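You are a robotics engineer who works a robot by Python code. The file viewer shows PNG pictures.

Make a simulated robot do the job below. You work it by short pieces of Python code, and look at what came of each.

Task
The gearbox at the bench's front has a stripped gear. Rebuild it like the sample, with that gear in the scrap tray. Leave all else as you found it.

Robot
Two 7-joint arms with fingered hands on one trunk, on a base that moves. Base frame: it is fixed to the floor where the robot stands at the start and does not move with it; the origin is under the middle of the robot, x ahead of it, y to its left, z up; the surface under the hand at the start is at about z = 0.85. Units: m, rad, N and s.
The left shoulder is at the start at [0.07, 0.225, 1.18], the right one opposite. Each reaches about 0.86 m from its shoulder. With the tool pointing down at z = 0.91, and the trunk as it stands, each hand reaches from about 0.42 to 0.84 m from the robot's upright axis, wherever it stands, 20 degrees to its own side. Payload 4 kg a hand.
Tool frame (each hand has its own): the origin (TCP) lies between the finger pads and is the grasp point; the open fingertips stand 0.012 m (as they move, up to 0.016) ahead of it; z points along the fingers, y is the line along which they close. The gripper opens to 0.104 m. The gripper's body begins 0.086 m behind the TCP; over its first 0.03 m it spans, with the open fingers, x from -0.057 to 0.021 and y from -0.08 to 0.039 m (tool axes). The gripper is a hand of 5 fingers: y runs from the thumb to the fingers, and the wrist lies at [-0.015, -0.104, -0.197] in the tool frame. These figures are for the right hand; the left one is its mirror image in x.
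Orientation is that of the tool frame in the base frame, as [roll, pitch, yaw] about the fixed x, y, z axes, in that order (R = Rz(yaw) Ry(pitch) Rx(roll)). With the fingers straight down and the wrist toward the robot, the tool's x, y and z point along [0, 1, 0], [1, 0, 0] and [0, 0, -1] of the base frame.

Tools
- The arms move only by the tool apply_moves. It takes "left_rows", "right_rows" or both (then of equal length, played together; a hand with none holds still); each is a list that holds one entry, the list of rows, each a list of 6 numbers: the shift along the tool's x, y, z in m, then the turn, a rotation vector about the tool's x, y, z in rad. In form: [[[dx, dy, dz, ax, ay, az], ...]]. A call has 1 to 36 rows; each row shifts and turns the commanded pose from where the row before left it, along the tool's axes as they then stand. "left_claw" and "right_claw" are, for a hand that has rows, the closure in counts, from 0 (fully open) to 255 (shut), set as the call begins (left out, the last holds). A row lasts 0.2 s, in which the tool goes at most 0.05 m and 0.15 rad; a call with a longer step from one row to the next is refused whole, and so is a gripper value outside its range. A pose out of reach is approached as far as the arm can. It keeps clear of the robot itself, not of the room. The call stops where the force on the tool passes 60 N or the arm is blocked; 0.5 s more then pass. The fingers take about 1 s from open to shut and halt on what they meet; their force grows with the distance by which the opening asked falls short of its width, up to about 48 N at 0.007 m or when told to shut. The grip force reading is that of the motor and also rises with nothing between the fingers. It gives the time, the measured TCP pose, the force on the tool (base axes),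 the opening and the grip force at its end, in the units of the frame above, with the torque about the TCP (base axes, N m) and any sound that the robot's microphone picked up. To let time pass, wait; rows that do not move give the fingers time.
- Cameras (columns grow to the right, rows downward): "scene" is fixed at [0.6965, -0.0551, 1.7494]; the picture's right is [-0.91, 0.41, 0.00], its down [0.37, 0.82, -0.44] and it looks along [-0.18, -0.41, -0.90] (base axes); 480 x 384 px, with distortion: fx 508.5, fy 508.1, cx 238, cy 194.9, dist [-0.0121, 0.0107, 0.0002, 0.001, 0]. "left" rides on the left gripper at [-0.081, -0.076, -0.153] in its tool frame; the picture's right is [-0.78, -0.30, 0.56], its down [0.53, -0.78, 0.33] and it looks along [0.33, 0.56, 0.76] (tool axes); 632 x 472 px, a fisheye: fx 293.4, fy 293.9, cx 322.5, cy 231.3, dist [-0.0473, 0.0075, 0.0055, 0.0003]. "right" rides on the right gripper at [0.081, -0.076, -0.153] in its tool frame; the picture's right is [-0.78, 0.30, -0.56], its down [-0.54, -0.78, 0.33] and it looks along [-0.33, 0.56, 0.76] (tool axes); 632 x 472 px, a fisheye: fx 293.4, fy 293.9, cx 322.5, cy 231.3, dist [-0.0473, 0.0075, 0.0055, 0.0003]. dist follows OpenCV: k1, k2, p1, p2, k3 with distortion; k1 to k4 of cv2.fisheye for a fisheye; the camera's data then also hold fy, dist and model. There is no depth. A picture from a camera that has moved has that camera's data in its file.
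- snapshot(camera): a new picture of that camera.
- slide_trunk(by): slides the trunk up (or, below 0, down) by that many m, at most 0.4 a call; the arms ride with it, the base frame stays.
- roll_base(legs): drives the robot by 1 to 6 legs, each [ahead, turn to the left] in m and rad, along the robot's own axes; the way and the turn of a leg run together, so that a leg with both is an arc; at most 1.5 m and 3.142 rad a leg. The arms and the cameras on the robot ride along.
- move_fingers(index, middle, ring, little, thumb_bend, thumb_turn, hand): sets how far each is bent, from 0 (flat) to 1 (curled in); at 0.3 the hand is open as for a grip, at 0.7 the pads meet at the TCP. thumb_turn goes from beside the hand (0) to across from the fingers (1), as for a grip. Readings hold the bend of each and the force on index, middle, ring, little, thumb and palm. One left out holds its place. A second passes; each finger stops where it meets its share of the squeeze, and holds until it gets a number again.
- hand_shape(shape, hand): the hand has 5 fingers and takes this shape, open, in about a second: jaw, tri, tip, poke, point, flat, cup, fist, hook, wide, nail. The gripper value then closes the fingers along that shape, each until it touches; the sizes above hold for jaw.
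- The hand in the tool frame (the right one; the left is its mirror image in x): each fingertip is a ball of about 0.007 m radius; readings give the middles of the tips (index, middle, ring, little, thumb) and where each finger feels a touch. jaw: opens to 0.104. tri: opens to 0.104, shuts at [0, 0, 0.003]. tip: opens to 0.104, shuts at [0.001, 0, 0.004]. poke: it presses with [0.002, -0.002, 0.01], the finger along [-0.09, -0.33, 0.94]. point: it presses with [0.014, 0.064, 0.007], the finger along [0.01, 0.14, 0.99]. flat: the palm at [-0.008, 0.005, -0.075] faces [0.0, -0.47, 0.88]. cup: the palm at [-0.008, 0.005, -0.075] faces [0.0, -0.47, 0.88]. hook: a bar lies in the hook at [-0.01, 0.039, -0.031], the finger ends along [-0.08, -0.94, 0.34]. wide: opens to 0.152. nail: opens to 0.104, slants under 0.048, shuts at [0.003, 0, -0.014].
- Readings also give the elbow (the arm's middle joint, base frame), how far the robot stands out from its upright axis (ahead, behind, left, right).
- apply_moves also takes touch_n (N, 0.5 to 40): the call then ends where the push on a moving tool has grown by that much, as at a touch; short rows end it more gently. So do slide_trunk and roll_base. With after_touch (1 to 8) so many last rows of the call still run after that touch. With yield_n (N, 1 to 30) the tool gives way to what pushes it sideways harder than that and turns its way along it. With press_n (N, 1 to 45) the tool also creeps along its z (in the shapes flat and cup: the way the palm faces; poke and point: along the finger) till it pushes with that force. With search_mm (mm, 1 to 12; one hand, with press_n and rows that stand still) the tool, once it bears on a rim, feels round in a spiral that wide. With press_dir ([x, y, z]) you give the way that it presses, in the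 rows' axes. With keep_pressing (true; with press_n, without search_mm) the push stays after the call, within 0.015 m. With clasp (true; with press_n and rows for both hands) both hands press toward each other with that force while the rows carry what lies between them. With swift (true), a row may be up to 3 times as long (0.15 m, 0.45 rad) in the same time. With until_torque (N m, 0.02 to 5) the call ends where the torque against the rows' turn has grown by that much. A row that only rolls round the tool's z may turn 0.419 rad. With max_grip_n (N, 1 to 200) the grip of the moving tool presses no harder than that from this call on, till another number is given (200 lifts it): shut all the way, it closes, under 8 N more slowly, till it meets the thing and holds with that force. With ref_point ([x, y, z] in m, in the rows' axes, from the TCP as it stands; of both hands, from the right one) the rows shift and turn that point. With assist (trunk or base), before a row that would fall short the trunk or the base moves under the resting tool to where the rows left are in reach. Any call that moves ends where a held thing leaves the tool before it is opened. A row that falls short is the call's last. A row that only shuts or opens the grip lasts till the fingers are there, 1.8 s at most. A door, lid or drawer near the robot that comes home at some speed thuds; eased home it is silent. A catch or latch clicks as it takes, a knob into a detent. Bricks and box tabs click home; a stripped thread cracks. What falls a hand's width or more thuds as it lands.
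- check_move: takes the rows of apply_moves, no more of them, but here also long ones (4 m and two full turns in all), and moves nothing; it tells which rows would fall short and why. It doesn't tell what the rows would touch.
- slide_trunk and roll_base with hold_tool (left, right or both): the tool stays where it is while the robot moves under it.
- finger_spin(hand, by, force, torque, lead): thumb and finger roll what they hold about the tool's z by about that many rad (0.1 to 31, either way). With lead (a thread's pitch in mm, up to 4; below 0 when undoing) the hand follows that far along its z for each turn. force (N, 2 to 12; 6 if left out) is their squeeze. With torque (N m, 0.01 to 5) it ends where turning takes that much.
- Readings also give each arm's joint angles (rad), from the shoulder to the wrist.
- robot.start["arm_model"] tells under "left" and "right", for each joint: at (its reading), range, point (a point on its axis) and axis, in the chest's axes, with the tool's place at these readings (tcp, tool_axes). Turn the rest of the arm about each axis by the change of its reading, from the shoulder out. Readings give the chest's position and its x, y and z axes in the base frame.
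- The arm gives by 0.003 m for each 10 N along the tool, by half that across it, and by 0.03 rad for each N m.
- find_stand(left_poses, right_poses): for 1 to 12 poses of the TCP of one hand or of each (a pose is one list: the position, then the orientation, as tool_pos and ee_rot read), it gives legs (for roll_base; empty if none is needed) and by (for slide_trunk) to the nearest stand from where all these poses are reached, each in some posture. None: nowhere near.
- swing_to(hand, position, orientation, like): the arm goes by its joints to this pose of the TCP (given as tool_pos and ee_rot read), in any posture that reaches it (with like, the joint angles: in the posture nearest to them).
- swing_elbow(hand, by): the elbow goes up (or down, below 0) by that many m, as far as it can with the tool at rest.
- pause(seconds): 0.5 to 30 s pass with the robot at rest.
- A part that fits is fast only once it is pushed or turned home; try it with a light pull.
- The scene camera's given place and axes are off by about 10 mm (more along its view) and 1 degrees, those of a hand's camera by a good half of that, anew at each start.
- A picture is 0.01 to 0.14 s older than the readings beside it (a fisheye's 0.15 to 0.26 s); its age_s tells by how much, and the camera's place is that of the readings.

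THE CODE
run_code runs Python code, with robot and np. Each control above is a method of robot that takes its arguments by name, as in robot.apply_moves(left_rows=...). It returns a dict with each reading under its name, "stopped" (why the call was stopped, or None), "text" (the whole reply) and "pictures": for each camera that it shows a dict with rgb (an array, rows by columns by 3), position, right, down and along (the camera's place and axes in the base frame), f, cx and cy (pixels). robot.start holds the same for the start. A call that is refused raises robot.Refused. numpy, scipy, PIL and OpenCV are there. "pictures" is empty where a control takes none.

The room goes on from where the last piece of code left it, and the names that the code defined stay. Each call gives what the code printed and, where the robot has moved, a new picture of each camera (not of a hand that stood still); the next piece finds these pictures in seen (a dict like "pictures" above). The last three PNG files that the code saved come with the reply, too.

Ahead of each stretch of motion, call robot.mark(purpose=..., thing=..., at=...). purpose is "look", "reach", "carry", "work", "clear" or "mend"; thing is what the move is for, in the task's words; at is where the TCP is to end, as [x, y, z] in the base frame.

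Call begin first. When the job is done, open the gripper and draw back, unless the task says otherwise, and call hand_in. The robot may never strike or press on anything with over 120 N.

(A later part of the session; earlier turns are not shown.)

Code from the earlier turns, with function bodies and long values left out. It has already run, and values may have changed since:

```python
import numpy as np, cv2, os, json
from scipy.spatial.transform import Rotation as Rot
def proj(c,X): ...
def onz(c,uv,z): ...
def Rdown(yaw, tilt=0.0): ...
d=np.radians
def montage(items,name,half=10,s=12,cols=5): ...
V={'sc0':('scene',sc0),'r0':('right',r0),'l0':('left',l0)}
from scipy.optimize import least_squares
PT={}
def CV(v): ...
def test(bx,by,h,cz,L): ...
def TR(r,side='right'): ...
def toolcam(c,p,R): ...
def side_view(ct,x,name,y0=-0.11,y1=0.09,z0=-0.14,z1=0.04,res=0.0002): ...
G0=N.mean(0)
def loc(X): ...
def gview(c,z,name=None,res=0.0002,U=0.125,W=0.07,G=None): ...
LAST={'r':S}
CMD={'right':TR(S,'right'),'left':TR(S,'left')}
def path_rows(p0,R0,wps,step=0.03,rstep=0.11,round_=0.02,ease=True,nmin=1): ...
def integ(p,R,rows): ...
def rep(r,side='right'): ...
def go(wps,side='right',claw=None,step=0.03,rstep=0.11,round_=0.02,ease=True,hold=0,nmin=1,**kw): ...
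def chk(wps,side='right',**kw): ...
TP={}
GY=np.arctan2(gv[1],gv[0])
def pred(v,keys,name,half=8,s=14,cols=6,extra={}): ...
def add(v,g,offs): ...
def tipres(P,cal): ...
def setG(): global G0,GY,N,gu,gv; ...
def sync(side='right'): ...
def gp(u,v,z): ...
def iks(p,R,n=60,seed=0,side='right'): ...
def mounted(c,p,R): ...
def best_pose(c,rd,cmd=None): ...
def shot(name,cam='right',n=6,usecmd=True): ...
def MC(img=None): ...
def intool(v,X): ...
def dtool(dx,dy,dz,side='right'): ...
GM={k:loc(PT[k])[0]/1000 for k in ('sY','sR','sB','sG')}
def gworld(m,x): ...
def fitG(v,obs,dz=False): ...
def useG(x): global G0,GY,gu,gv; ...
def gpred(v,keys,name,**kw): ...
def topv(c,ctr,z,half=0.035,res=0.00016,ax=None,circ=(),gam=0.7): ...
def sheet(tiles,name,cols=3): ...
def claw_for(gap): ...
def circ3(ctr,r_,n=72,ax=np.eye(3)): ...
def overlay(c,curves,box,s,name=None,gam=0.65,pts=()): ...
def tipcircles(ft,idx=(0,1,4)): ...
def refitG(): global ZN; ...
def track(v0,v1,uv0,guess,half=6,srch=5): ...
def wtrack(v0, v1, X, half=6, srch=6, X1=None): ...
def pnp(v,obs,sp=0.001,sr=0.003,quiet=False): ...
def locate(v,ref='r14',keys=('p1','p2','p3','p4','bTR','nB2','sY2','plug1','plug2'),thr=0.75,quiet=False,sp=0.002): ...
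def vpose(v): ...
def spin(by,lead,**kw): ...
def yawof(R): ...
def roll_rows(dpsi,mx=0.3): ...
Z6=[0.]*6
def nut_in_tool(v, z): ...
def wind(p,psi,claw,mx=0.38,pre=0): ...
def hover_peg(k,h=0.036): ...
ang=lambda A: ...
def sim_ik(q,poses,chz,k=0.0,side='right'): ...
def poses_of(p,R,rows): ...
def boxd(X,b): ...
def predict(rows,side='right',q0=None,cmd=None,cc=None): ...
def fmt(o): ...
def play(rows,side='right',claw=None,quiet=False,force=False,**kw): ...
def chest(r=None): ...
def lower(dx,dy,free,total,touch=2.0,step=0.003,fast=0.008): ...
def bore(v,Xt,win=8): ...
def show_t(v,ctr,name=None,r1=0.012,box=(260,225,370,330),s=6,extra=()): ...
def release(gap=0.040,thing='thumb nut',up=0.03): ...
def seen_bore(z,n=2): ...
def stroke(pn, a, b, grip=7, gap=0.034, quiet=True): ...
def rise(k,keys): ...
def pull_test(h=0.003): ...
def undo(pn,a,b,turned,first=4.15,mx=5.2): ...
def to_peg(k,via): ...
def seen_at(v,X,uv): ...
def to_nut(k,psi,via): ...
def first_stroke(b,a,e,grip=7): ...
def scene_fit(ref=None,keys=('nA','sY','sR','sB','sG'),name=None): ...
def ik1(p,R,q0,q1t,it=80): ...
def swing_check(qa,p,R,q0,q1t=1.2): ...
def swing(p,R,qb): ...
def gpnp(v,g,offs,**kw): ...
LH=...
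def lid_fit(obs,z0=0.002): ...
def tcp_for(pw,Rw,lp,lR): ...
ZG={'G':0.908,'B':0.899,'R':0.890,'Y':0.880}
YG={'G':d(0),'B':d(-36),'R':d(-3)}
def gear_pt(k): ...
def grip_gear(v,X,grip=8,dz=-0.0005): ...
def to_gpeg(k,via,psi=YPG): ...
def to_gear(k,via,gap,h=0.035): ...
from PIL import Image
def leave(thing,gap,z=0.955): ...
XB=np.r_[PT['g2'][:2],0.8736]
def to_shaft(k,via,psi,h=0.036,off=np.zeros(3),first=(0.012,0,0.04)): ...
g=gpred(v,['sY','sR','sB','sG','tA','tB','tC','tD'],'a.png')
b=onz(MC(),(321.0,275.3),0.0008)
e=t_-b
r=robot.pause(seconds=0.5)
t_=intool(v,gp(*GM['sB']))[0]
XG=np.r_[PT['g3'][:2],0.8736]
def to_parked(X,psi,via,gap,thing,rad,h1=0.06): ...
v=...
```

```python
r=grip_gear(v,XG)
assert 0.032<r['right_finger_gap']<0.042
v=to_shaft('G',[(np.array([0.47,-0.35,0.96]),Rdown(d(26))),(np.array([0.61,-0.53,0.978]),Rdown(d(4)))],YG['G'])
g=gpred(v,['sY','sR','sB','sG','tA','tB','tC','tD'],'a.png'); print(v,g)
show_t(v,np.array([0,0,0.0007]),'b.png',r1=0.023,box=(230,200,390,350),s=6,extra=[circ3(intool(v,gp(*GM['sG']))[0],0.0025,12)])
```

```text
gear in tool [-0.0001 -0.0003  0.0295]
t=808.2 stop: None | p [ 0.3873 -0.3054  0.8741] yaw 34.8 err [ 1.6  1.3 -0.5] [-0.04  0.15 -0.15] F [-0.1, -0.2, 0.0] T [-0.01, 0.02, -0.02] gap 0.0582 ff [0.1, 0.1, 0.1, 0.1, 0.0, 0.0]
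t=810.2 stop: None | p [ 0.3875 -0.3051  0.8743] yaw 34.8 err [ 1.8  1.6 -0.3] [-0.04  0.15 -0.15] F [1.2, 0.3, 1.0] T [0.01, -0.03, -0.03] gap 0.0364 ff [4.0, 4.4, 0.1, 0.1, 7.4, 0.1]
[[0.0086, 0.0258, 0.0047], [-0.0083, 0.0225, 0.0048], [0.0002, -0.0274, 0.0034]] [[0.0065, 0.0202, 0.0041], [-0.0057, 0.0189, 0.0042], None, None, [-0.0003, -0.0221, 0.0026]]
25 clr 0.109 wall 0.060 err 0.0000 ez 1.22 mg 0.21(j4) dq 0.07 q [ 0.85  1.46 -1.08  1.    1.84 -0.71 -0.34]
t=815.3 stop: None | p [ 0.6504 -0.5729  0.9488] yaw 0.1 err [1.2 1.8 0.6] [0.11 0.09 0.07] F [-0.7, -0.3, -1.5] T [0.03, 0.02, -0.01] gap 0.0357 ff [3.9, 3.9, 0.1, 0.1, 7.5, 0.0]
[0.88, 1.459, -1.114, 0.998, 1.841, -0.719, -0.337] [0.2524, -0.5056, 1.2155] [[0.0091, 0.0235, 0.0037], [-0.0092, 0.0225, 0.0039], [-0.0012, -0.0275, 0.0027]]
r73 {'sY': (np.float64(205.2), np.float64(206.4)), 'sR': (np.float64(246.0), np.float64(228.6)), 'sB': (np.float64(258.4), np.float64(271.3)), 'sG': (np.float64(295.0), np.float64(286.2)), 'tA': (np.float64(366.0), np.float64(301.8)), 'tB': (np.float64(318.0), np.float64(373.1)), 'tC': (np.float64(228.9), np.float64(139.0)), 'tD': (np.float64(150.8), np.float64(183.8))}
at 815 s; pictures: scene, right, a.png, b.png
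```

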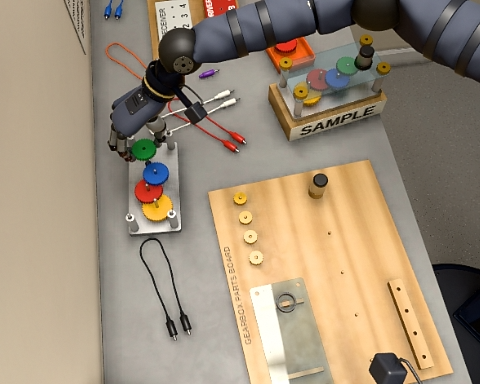

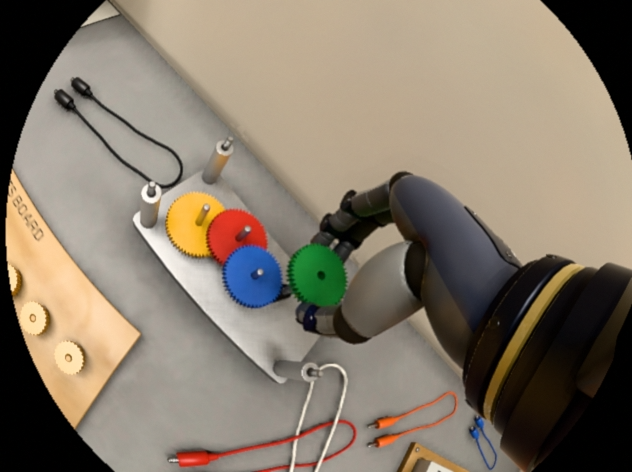

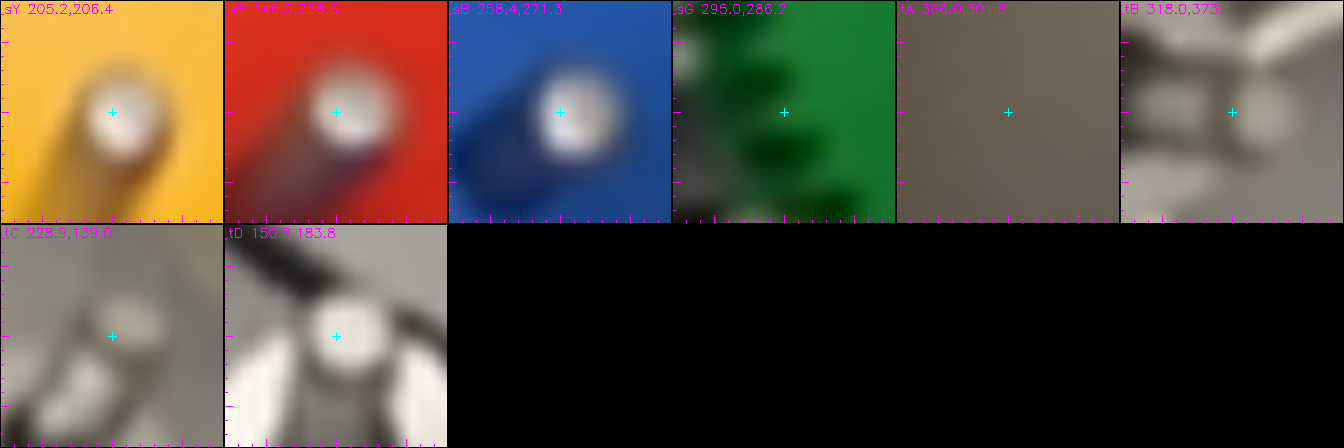

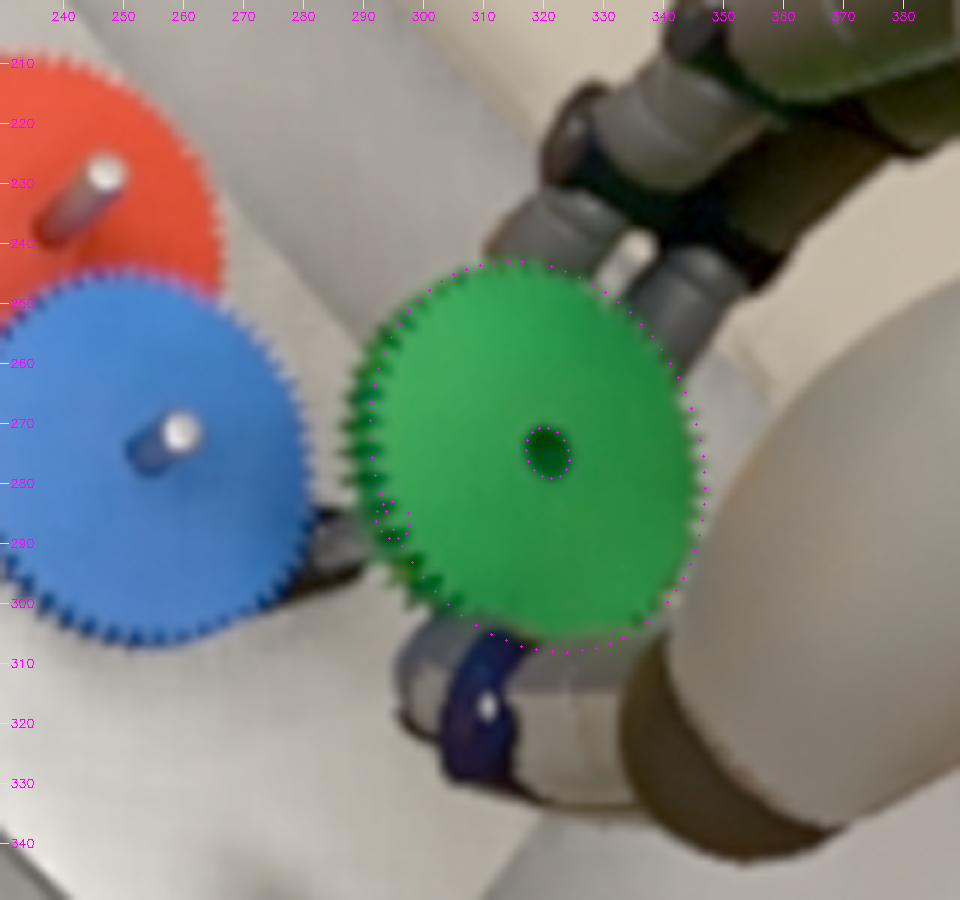

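```python
print('before',intool(v,gp(*GM['sG']))[0])
gpnp(v,g,{'sY':(0.9,0.1),'sR':(1.3,-0.5),'sB':(1.4,0),'tB':(2.3,-0.1),'tC':(1.3,-1.0),'tD':(1.0,-0.2)})
t_=intool(v,gp(*GM['sG']))[0]; b=onz(MC(),(320.7,275.0),0.0008); print('after',t_,'bore',b)
e=t_-b; assert np.hypot(e[0],e[1])<0.003
r=lower(e[0],e[1],0.012,t_[2]-0.0008+(0.9122-ZG['G'])+0.002,touch=2.5,step=0.004)
r=robot.pause(seconds=0.5); LAST['r']=r; print(r['right_mean force'],r['right_tool_pos'])
v='r%d'%len(V); shot(v,n=3,usecmd=False); t_=intool(v,gp(*GM['sG']))[0]; print(v,t_)
show_t(v,np.array([0,0,0.0007]),'b.png',r1=0.023,box=(230,200,390,350),s=6,extra=[circ3(t_,0.0025,12)])
```

```text
before [-0.     -0.0012  0.0361]
r73 dv [ 0.1  0.7 -1.3  0.9  0.6 -2.4] res [ 0.2 -0.5  0.1  0.2  0.2 -0.1 -0.2  0.1 -0.2  0.3 -0.1 -0.1]
after [-0.0007 -0.0009  0.0347] bore [-0.      0.      0.0008]
t=817.0 stop: stopped in row 6 (right hand): the force on the tool changed by as much as  | p [ 0.649  -0.5756  0.9317] yaw 0.0 err [ 0.8 -0.3 -0.1] [-0.    0.09  0.01] F [-0.5, 0.0, 0.4] T [0.01, 0.03, 0.0] gap 0.0364 ff [4.2, 3.7, 0.0, 0.0, 7.3, 0.1]
went down 0.0164
[0.22, 0.17, 0.61] [0.6491, -0.5753, 0.9316]
r74 [0.0013 0.0002 0.0183]
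at 818 s; pictures: scene, right, b.png
```

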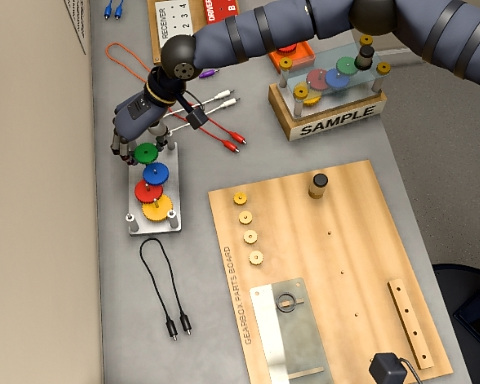

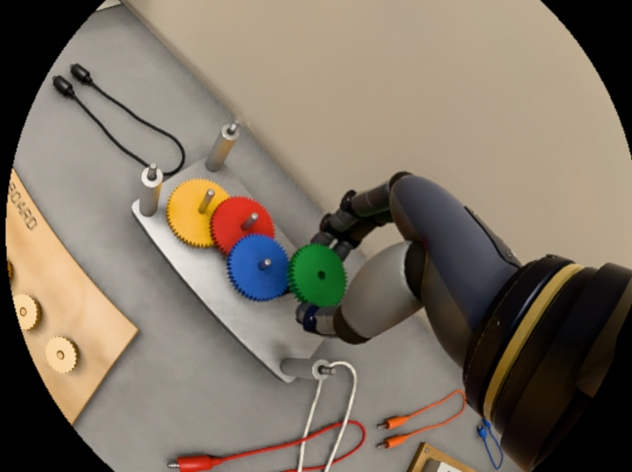

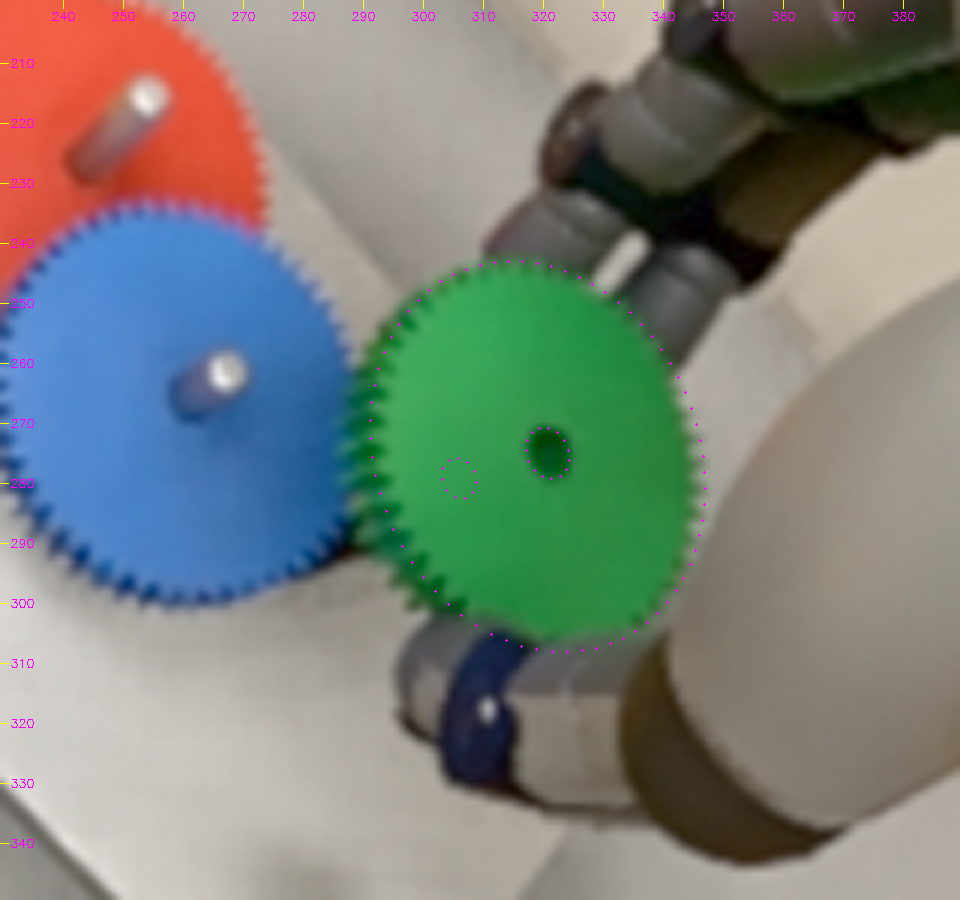

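```python
g=gpred(v,['sY','sR','sB','tB','tC','tD'],'a.png'); print(v,g); print(CMD['right'][0],LAST['r']['right_tool_pos'])
```

```text
r74 {'sY': (np.float64(210.5), np.float64(193.3)), 'sR': (np.float64(253.9), np.float64(217.5)), 'sB': (np.float64(267.4), np.float64(262.9)), 'tB': (np.float64(331.6), np.float64(371.9)), 'tC': (np.float64(236.2), np.float64(123.6)), 'tD': (np.float64(152.7), np.float64(167.6))}
[ 0.6482 -0.5753  0.9318] [0.6491, -0.5753, 0.9316]
at 818 s; pictures: a.png
```

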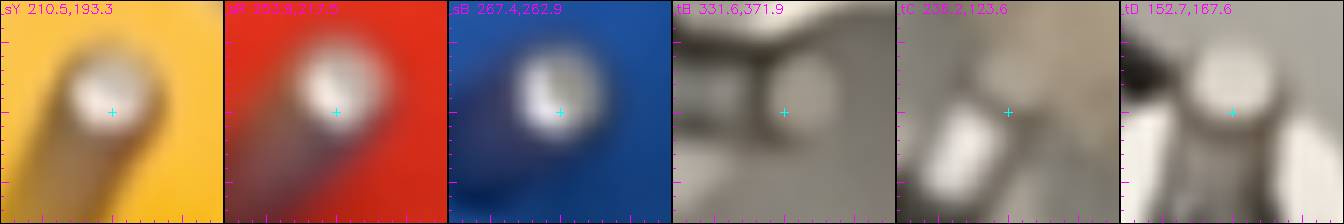

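```python
gpnp(v,g,{'sY':(-0.1,-1.5),'sR':(0.3,-1.9),'sB':(0.1,-1.3),'tB':(1.4,-1.1),'tC':(0.2,-2.6),'tD':(0.0,-2.1)})
t_=intool(v,gp(*GM['sG']))[0]; b=onz(MC(),(320.7,275.0),0.0008); print('after',t_,'bore',b)
```

```text
r74 dv [-0.3 -0.3 -1.6 -0.6  0.4 -2.6] res [ 0.2 -0.4  0.1  0.1  0.3 -0.3 -0.2  0.2 -0.1  0.5 -0.3  0. ]
after [0.0019 0.0008 0.0168] bore [-0.      0.      0.0008]
at 818 s; pictures: none, as the robot has not moved
```

```python
rows=[[0.0018,0.0006,-0.0003,0,0,0],[0,0,0.0008,0,0,0]]+[[0,0,0.002,0,0,0]]*2+[[0,0,0.003,0,0,0]]*5+[[0,0,0.0015,0,0,0]]*2
r=play(rows,touch_n=3)
r=robot.pause(seconds=0.5); LAST['r']=r; print(r['right_mean force'],r['right_tool_pos'])
v='r%d'%len(V); shot(v,n=3,usecmd=False); t_=intool(v,gp(*GM['sG']))[0]; print(v,t_)
show_t(v,np.array([0,0,0.0007]),'b.png',r1=0.023,box=(230,200,390,350),s=6,extra=[circ3(t_,0.0025,12)])
```

```text
t=819.0 stop: stopped in row 5 (right hand): the force on the tool changed by as much as  | p [ 0.6481 -0.5737  0.9291] yaw 0.1 err [-0.7 -0.2  0. ] [-0.    0.09  0.07] F [1.7, -0.6, 1.3] T [-0.02, 0.0, -0.01] gap 0.0363 ff [4.8, 4.7, 0.0, 0.1, 7.0, 0.1]
[1.58, -0.57, 0.77] [0.6481, -0.5738, 0.929]
r75 [0.0001 0.001  0.016 ]
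at 820 s; pictures: scene, b.png
```

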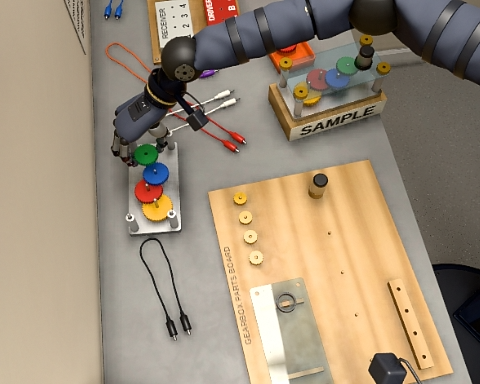

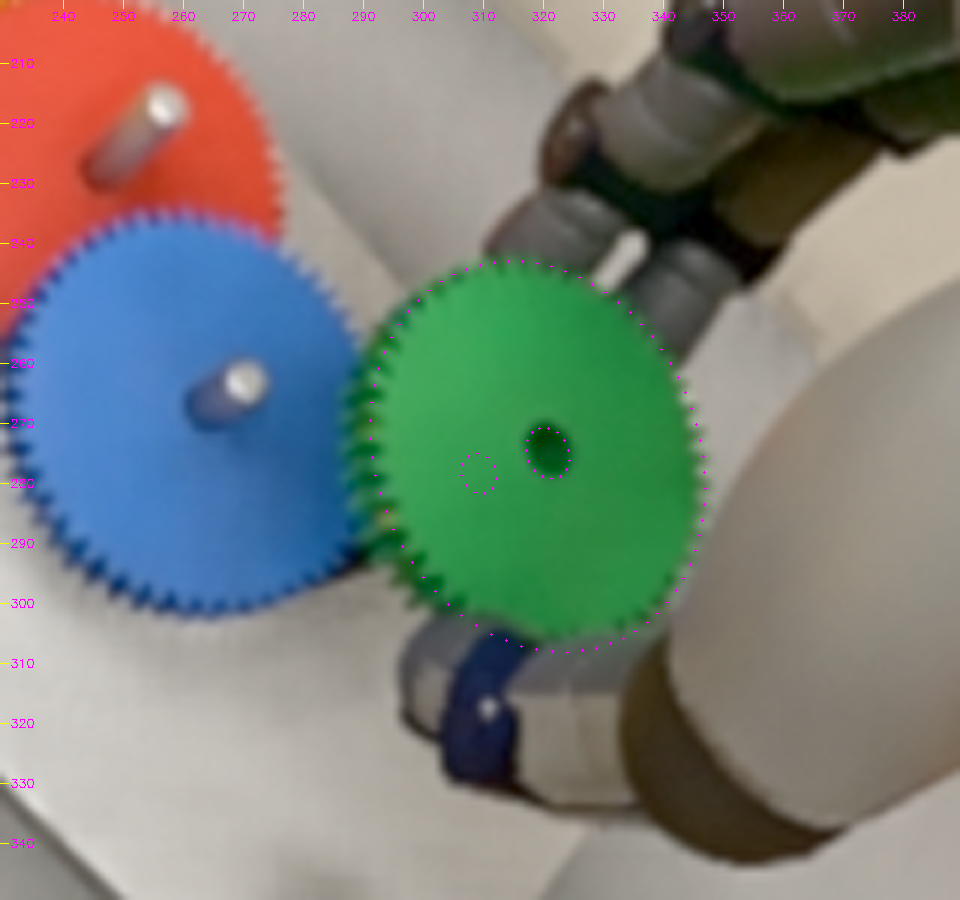

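```python
rows=[[0.0001,0.0013,0.0005,0,0,0]]+[[0,0,0.002,0,0,0]]*2+[[0,0,0.003,0,0,0]]*4+[[0,0,0.0015,0,0,0]]*2
r=play(rows,touch_n=4)
r=robot.pause(seconds=0.5); LAST['r']=r; print(r['right_mean force'],r['right_tool_pos'])
v='r%d'%len(V); shot(v,n=3,usecmd=False); t_=intool(v,gp(*GM['sG']))[0]; print(v,t_)
show_t(v,np.array([0,0,0.0007]),'b.png',r1=0.023,box=(230,200,390,350),s=6,extra=[circ3(t_,0.0025,12)])
```

```text
t=821.5 stop: None | p [ 0.6495 -0.5738  0.9098] yaw 0.0 err [-0.6 -0.4  0.2] [0.11 0.09 0.01] F [0.5, -2.6, 1.8] T [-0.01, -0.01, 0.0] gap 0.0351 ff [3.7, 4.2, 0.0, 0.0, 7.1, 0.0]
[0.9, -2.71, 1.76] [0.6495, -0.5738, 0.9098]
r76 [-0.0005 -0.0012 -0.0023]
at 822 s; pictures: scene, right, b.png
```

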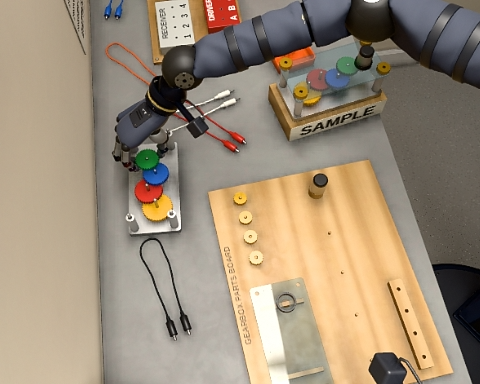

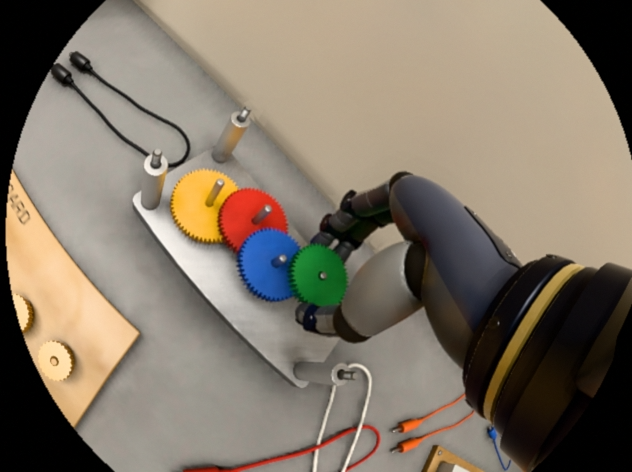

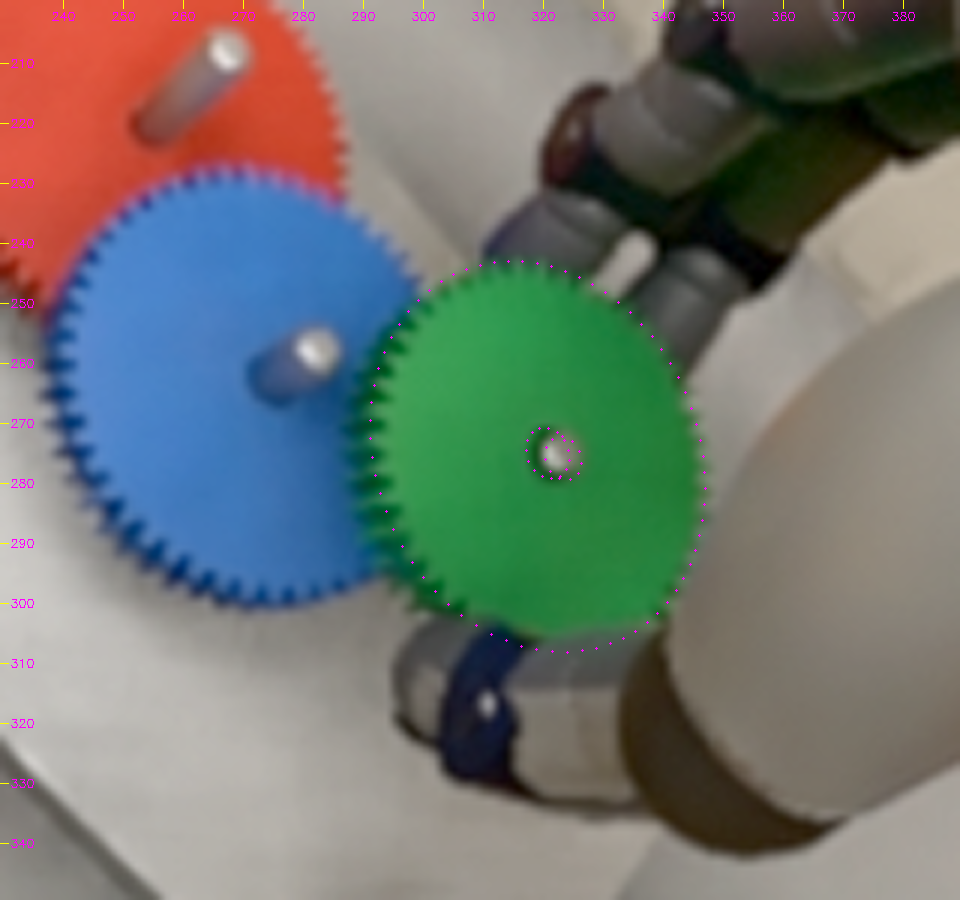

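```python
print(LH)
shot('s_l','scene',n=8)
print([k for k in V if V[k][0]=='scene'])
lp0=np.array([0.545,-0.16,0.8715]); ly=d(-12)
def lid_world(lp,ly): return {k:lp+Rdown(ly)@(np.array(h)*[1,1,0]) for k,h in LH.items()}
LW=lid_world(lp0,ly); print(LW)
it=[]
for vv in ['s_l','r72','r69','r64','r65']:
    c=CV(vv)
    for k,X_ in LW.items():
        u=np.round(proj(c,X_),1)
        if 10<u[0]<c['rgb'].shape[1]-10 and 10<u[1]<c['rgb'].shape[0]-10: it.append((vv+k,c,u))
montage(it,'a.png',8,14,6); print([(a,tuple(u)) for a,_,u in it])
```

```text
{'A': array([-0.088,  0.038,  0.   ]), 'B': array([-0.088, -0.038,  0.   ]), 'C': array([0.088, 0.038, 0.   ]), 'D': array([ 0.088, -0.038,  0.   ])}
['sc0', 'sc1', 'sc2', 'sc3', 'sc4', 'sc5', 'sc6', 'sc7', 'sc8', 'sc42', 'sc48', 'sc61', 's_l']
{'A': array([ 0.5639, -0.254 ,  0.8715]), 'B': array([ 0.4895, -0.2382,  0.8715]), 'C': array([ 0.6005, -0.0818,  0.8715]), 'D': array([ 0.5261, -0.066 ,  0.8715])}
[('s_lA', (np.float64(256.7), np.float64(293.1))), ('s_lB', (np.float64(297.8), np.float64(284.1))), ('r72A', (np.float64(386.7), np.float64(176.9))), ('r72B', (np.float64(341.4), np.float64(177.7))), ('r72C', (np.float64(336.6), np.float64(71.4))), ('r72D', (np.float64(293.0), np.float64(60.4))), ('r69A', (np.float64(416.2), np.float64(251.0))), ('r69B', (np.float64(372.7), np.float64(259.7))), ('r69C', (np.float64(370.1), np.float64(123.8))), ('r69D', (np.float64(325.5), np.float64(112.2))), ('r64A', (np.float64(431.2), np.float64(421.1))), ('r64B', (np.float64(385.0), np.float64(441.7))), ('r64C', (np.float64(420.6), np.float64(273.9))), ('r64D', (np.float64(374.8), np.float64(267.5))), ('r65A', (np.float64(455.4), np.float64(423.4))), ('r65B', (np.float64(411.3), np.float64(448.1))), ('r65C', (np.float64(443.2), np.float64(266.9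))), ('r65D', (np.float64(399.1), np.float64(258.9)))]
at 822 s; pictures: a.png
```

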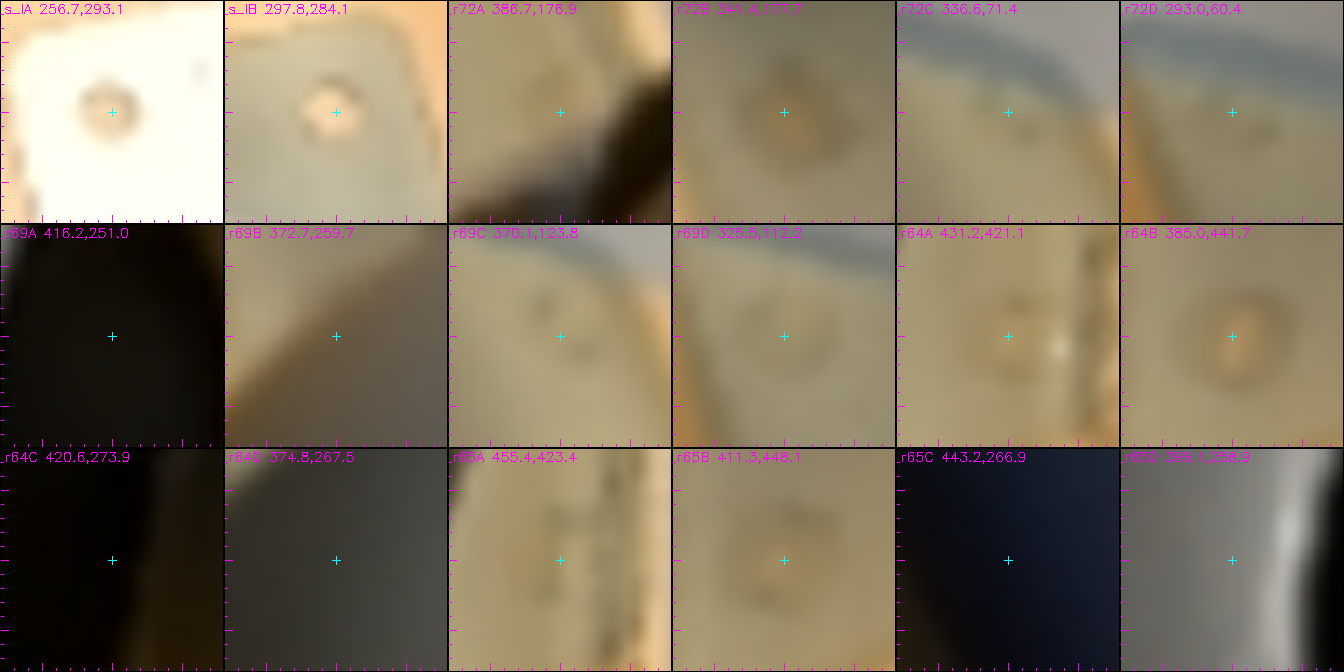

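```python
leave('green gear',0.058,z=0.95)
XL=np.array([0.545,-0.16,0.8725])
robot.mark(purpose='reach',thing='lid',at=[float(v) for v in XL])
wps=[(np.array([0.63,-0.52,0.968]),Rdown(d(-1))),(np.array([0.555,-0.22,0.955]),Rdown(d(-11))),(XL+[0,0,0.055],Rdown(ly)),(XL+[0,0,0.025],Rdown(ly))]
print(fmt(predict(path_rows(*CMD['right'],wps+[(XL,Rdown(ly))]))))
r=go(wps,claw=0,step=0.033,round_=0.018,hold=3); print(r['right_joint angles'],r['right_elbow'],r['right_fingertips'])
v='r%d'%len(V); shot(v,n=6,usecmd=False); c=CV(v)
g={k:tuple(np.round(proj(c,X_-[0,0,0.002]),1)) for k,X_ in LW.items()}; montage([(k,c,u) for k,u in g.items()],'a.png',8,14,6); print(v,g)
Image.fromarray(V[v][1]['rgb'].astype(np.uint8)[80:440,120:480]).resize((1080,1080),Image.LANCZOS).save('b.png')
```

```text
t=824.7 stop: None | p [ 0.6509 -0.5735  0.9497] yaw 0.1 err [ 0.8 -0.1 -0.3] [-0.    0.09  0.07] F [-0.1, 1.3, 0.1] T [-0.02, 0.0, 0.02] gap 0.0575 ff [0.1, 0.0, 0.1, 0.0, 0.0, 0.0]
clr 0.103 wall 0.065 err 0.0000 ez 1.12 mg 0.35(j4) dq 0.08 q [ 0.77  1.06 -1.21  2.07  0.42 -1.39  1.55]
t=828.9 stop: None | p [ 0.5449 -0.1583  0.8971] yaw -11.9 err [-0.1  1.7 -0.4] [-0.22  0.08  0.09] F [0.0, 0.4, -0.1] T [0.0, -0.02, -0.02] gap 0.0949 ff [0.0, 0.0, 0.0, 0.0, 0.0, 0.0]
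[0.812, 1.075, -1.187, 2.112, 0.476, -1.44, 1.522] [0.3241, -0.4359, 1.1277] [[0.0087, 0.0591, 0.003], [-0.0082, 0.0593, 0.0037], [-0.0246, -0.0066, -0.055], [-0.0364, -0.009, -0.0622], [0.0007, -0.0577, 0.0014]]
r78 {'A': (np.float64(388.3), np.float64(290.8)), 'B': (np.float64(370.6), np.float64(366.7)), 'C': (np.float64(225.9), np.float64(182.1)), 'D': (np.float64(174.0), np.float64(265.6))}
at 832 s; pictures: scene, right, a.png, b.png
```

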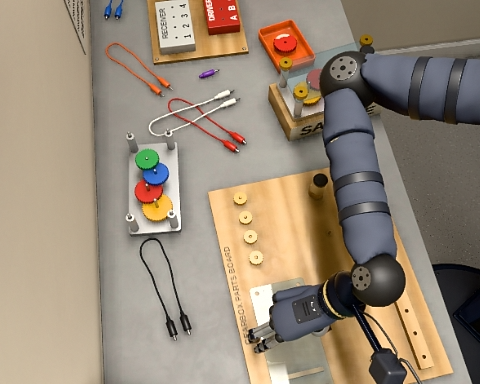

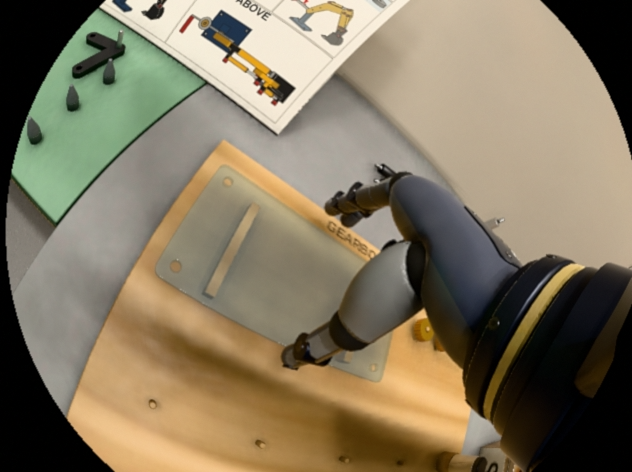

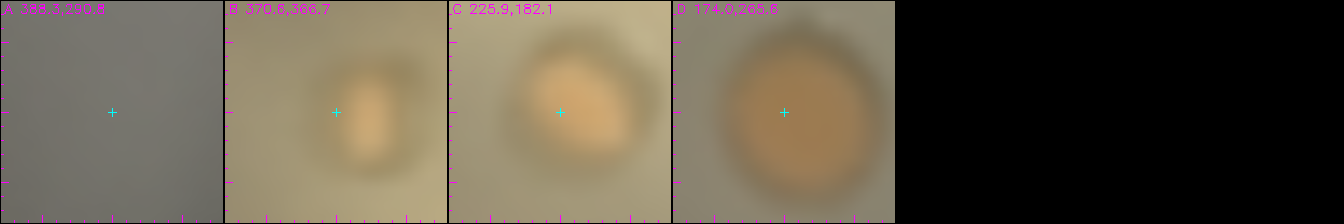

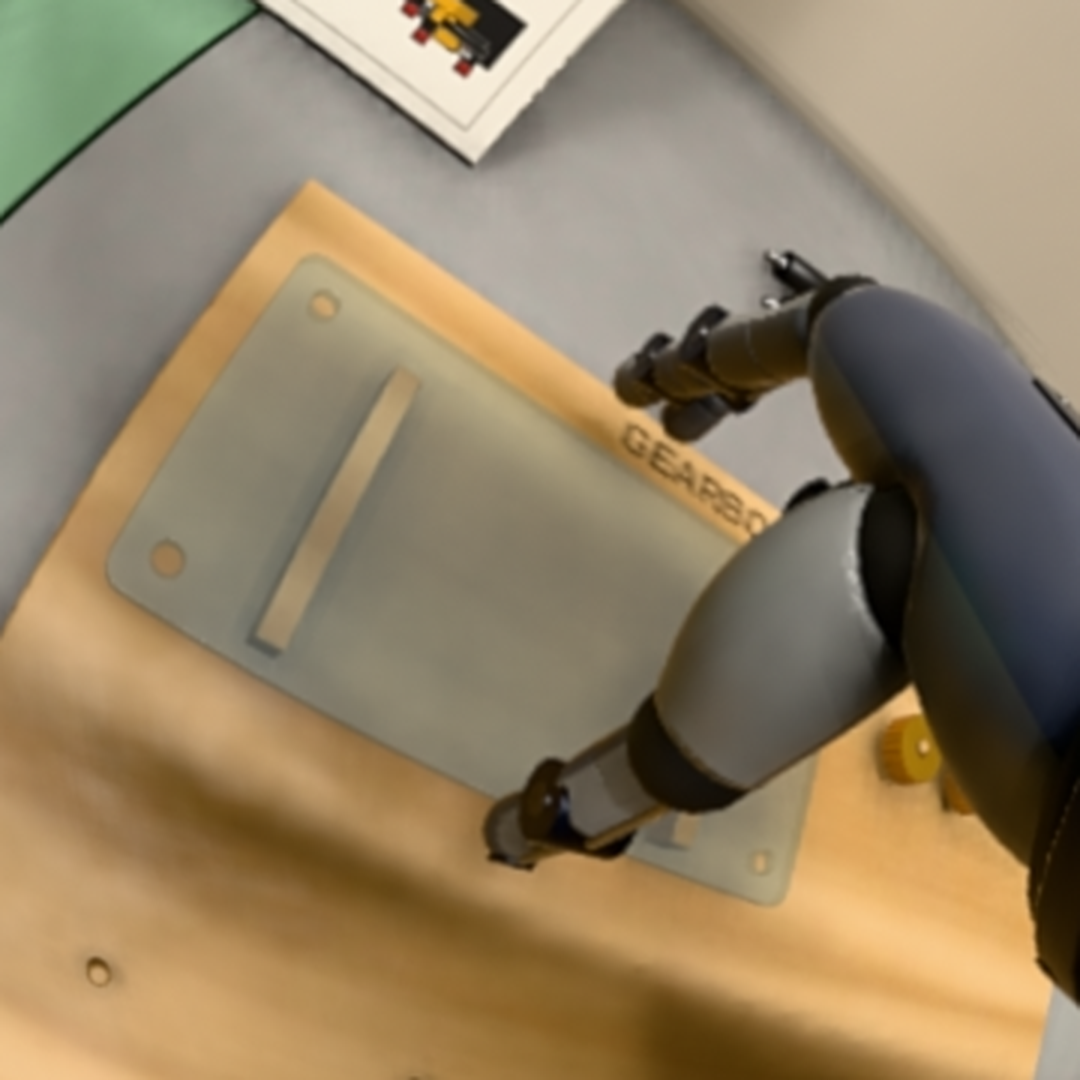

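```python
ob={'B':np.array(g['B'])+(2.4,0.4),'C':np.array(g['C'])+(1.4,-0.6),'D':np.array(g['D'])+(1.3,0.5)}
lp,lR=lid_fit(ob,z0=0.0265)
s=robot.snapshot(camera='right'); print({k:s[k] for k in s if k.startswith('right') and k in('right_fingertips','right_finger_gap','right_bend','right_tool_pos')}, list(s))
print(intool(v,np.array([0.545,-0.16,0.8695])))
# rigid fit with the tilt fixed
def f(x):
    R=Rot.from_rotvec([0,0,x[3]]).as_matrix(); Rt=TP[v][0][1].T@Rdown(yawof(TP[v][0][1]))
    return np.concatenate([proj(MC(),x[:3]+Rt@R@LH[k])-np.array(u) for k,u in ob.items()])
s_=least_squares(f,[0,0,0.027,0],x_scale=0.001); print(s_.x[:3],np.degrees(s_.x[3]),s_.fun)
```

```text
lid in hand [-0.0014 -0.0006  0.025 ] [ 0.2832  0.5758 -0.0302] [-0.1 -0.1  0.2  0.2 -0.1 -0.  -0.7  0.2]
{} ['stopped', 'text', 'taken', 'pictures']
[[-0.0005 -0.0003  0.0274]]
[-0.0013 -0.0005  0.0252] 0.05996733495687993 [ 0.0698 -0.0519  0.0645  0.1435 -0.1157 -0.0764]
at 834 s; pictures: none, as the robot has not moved
```

```python
r=robot.pause(seconds=0.5); LAST['r']=r; print(r['right_finger_gap'],r['right_fingertips'],r['right_bend'],r['right_tool_pos'])
```

```text
0.0949 [[0.0087, 0.0591, 0.003], [-0.0082, 0.0593, 0.0037], [-0.0246, -0.0066, -0.055], [-0.0364, -0.009, -0.0622], [0.0007, -0.0577, 0.0014]] [0.3, 0.3, 0.95, 0.96, 0.35, 0.97] [0.5452, -0.1585, 0.8971]
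at 837 s; pictures: scene
```

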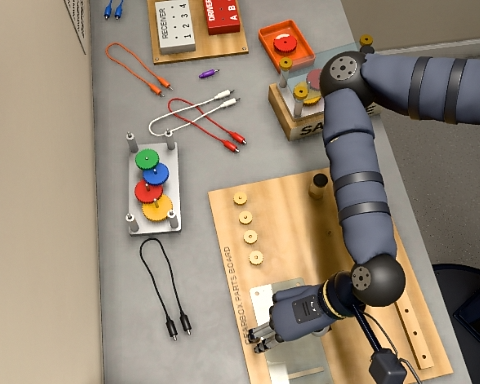

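```python
import linecache
cells={k:''.join(v_[2]) for k,v_ in linecache.cache.items() if len(v_)==4 and k[:4]=='code' and k[4:].isdigit()}
r=go([dtool(0,-0.0011,0.009),dtool(0,-0.0011,0.0238)],step=0.005,round_=0.001,ease=False,touch_n=4)
print(r['right_fingertips'],r.get('right_touch'))
if not r['stopped']:
    r=play([Z6]*5,claw=255,max_grip_n=10); print(r['right_fingertips'],r.get('right_touch'),r['right_gripper_force'])
v='r%d'%len(V); shot(v,n=4,usecmd=False)
def lid_pred(v,lp,lR,name='a.png',keys='BCD'):
    m=MC(V[v][1]['rgb']); g={k:tuple(np.round(proj(m,lp+lR@LH[k]),1)) for k in keys}; montage([(k,m,u) for k,u in g.items()],name,8,14,6); return g
g=lid_pred(v,np.array([0,0,0.002]),np.eye(3)); print(v,g)
```

```text
t=840.5 stop: None | p [ 0.5448 -0.1596  0.8725] yaw -11.9 err [ 0.9  0.2 -1.2] [-0.21  0.14  0.09] F [0.0, -0.4, 1.0] T [-0.01, 0.01, 0.02] gap 0.0949 ff [0.2, 0.0, 0.0, 0.1, 0.0, 0.0]
[[0.0087, 0.0591, 0.003], [-0.0082, 0.0593, 0.0037], [-0.0246, -0.0066, -0.055], [-0.0364, -0.009, -0.0622], [0.0007, -0.0577, 0.0014]] None
t=843.1 stop: None | p [ 0.5434 -0.1606  0.8746] yaw -11.9 err [-0.5 -0.8  0.9] [-0.21  0.14  0.09] F [-0.5, -0.2, 2.5] T [0.03, 0.08, -0.02] gap 0.0928 ff [8.3, 5.4, 0.0, 0.1, 14.2, 0.0]
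[[0.0093, 0.0558, 0.0031], [-0.008, 0.0559, 0.0043], [-0.0248, -0.0051, -0.0652], [-0.0372, -0.0064, -0.0697], [-0.0002, -0.0539, 0.0016]] [[0.0089, 0.0503, -0.0022], [-0.0079, 0.0509, 0.003], None, None, [0.0001, -0.049, -0.0026]] 10.7
r79 {'B': (np.float64(392.5), np.float64(365.7)), 'C': (np.float64(236.2), np.float64(164.4)), 'D': (np.float64(178.0), np.float64(254.7))}
at 843 s; pictures: scene, right, a.png
```

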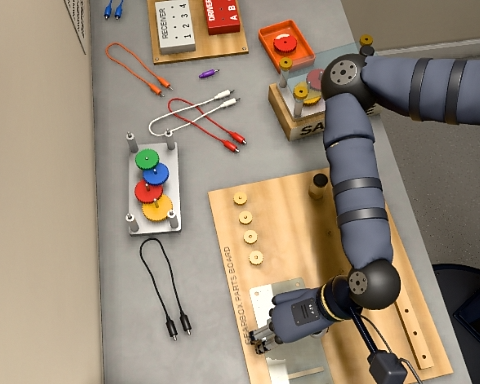

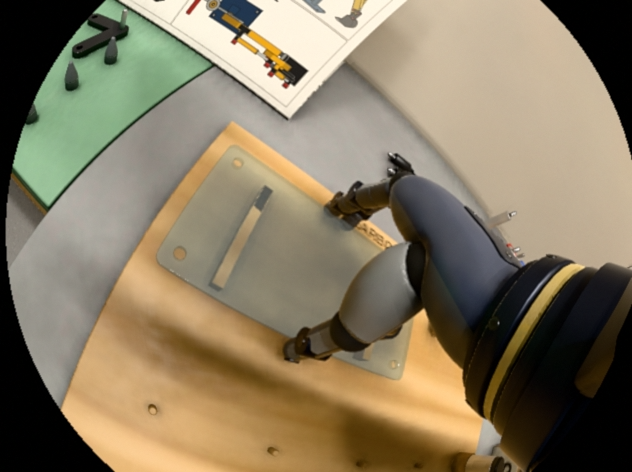

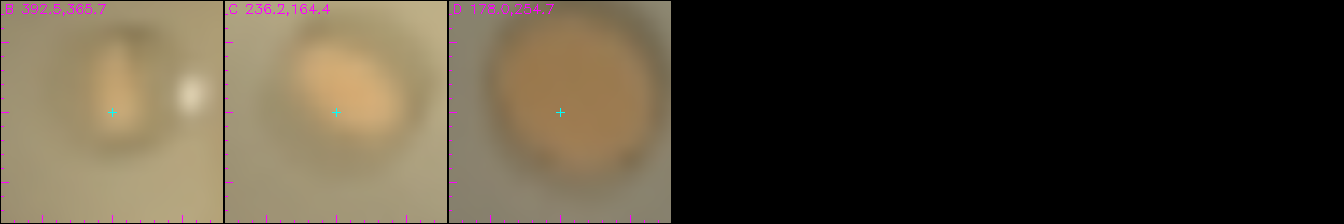

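```python
lp,lR=lid_fit({'B':np.array(g['B'])+(0.3,-1.4),'C':np.array(g['C'])+(0.9,-1.7),'D':np.array(g['D'])+(1.1,-1.9)},z0=0.001)
XG0=gp(0,0,0.917); robot.mark(purpose='carry',thing='lid',at=[float(x) for x in XG0])
r=go([dtool(0,0,-0.035)],step=0.007,hold=2); print(r['right_fingertips'],r.get('right_touch'),r['right_gripper_force'])
v='r%d'%len(V); shot(v,n=4,usecmd=False)
g=lid_pred(v,lp,lR); print(v,g)
```

```text
lid in hand [0.0001 0.001  0.0014] [ 0.35    0.5369 -0.1233] [ 0.  -0.   0.1 -0.  -0.1  0.   0.2  0.2]
t=845.0 stop: None | p [ 0.5436 -0.1598  0.906 ] yaw -11.9 err [-0.3 -0.  -2.7] [-0.22  0.08  0.09] F [0.0, 0.5, -0.7] T [-0.02, -0.04, -0.03] gap 0.0928 ff [8.0, 5.4, 0.0, 0.0, 13.2, 0.0]
[[0.0093, 0.0558, 0.0031], [-0.008, 0.0559, 0.0043], [-0.0248, -0.0051, -0.0652], [-0.0372, -0.0064, -0.0697], [-0.0002, -0.0539, 0.0016]] [[0.0086, 0.0509, -0.0015], [-0.0084, 0.0508, 0.0036], None, None, [0.0003, -0.0495, -0.0002]] 9.9
r80 {'B': (np.float64(392.8), np.float64(364.3)), 'C': (np.float64(237.1), np.float64(162.7)), 'D': (np.float64(179.1), np.float64(252.8))}
at 845 s; pictures: scene, right, a.png
```

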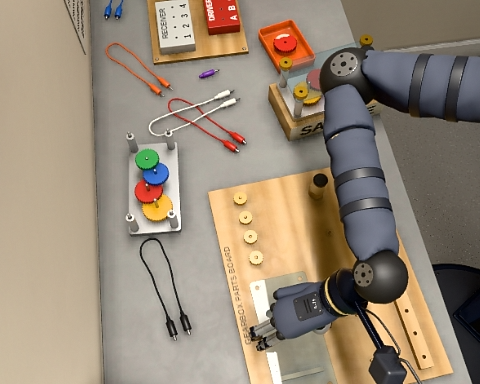

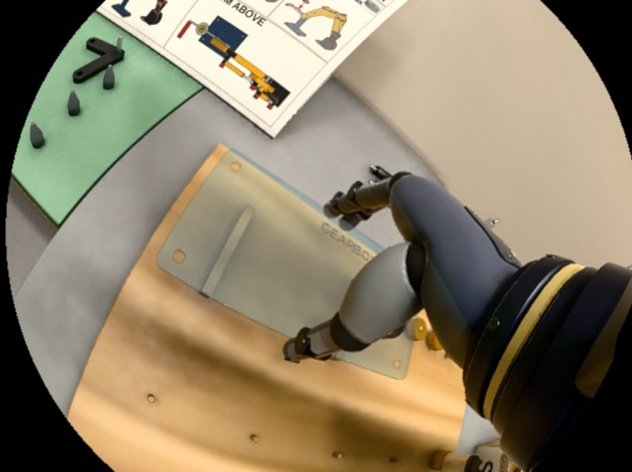

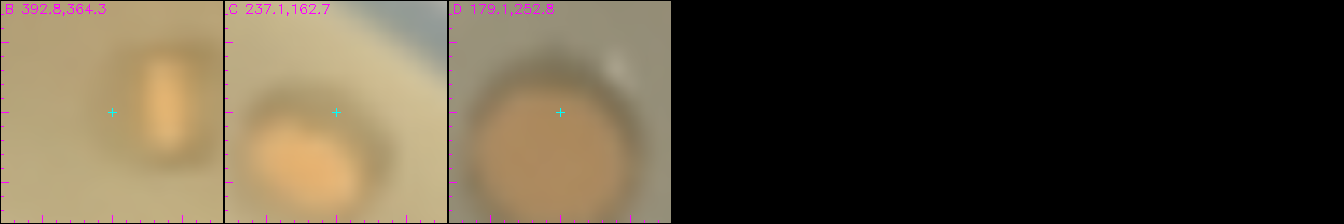

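```python
lp,lR=lid_fit({'B':np.array(g['B'])+(3.9,-0.6),'C':np.array(g['C'])+(-2.0,3.7),'D':np.array(g['D'])+(-0.6,3.2)},z0=0.0015)
print(G0,np.degrees(GY))
hov=tcp_for(gp(0,0,0.9273+0.002+0.013),Rdown(GY),lp,lR)
p,R=CMD['right']
wps=[(p+[0.008,-0.03,0.05],R),(hov[0]+[-0.03,0.10,0.035],hov[1]),(hov[0]+[0,0,0.025],hov[1]),hov]
print(fmt(predict(path_rows(p,R,wps+[(hov[0]-[0,0,0.03],hov[1])]))))
r=go(wps,step=0.025,hold=3); print(r['right_joint angles'],r.get('right_touch'))
v='r%d'%len(V); shot(v,n=4,usecmd=False)
g=lid_pred(v,lp,lR); print(v,g)
g2=gpred(v,['sY','sR','sB','tB','tC','tD'],'b.png'); print(g2)
```

```text
lid in hand [-0.0002  0.0012  0.0018] [-0.2146 -2.4055 -0.335 ] [ 0.   0.1 -0.1 -0.   0.1 -0.   0.2 -0.1]
[ 0.6551 -0.5387  0.9326] -19.46580559268148
clr 0.116 wall 0.068 err 0.0000 ez 1.14 mg 0.35(j4) dq 0.05 q [ 0.8   1.45 -1.12  1.21  1.32 -0.64  0.52]
t=851.0 stop: None | p [ 0.6538 -0.538   0.9419] yaw -19.6 err [-0.3  0.2 -2.2] [-0.41 -0.13  0.15] F [-1.2, 0.7, -2.0] T [-0.01, 0.02, 0.01] gap 0.0918 ff [8.0, 4.9, 0.0, 0.1, 12.9, 0.1]
[0.756, 1.487, -1.009, 1.255, 1.311, -0.707, 0.52] [[0.0085, 0.0513, -0.0015], [-0.0076, 0.0512, 0.0021], None, None, [0.0005, -0.049, -0.0014]]
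r81 {'B': (np.float64(396.7), np.float64(363.7)), 'C': (np.float64(235.1), np.float64(166.4)), 'D': (np.float64(178.5), np.float64(256.0))}
{'sY': (np.float64(234.1), np.float64(255.4)), 'sR': (np.float64(279.7), np.float64(260.7)), 'sB': (np.float64(305.8), np.float64(296.7)), 'tB': (np.float64(384.9), np.float64(364.3)), 'tC': (np.float64(230.1), np.float64(175.3)), 'tD': (np.float64(176.7), np.float64(261.0))}
at 851 s; pictures: scene, right, a.png, b.png
```

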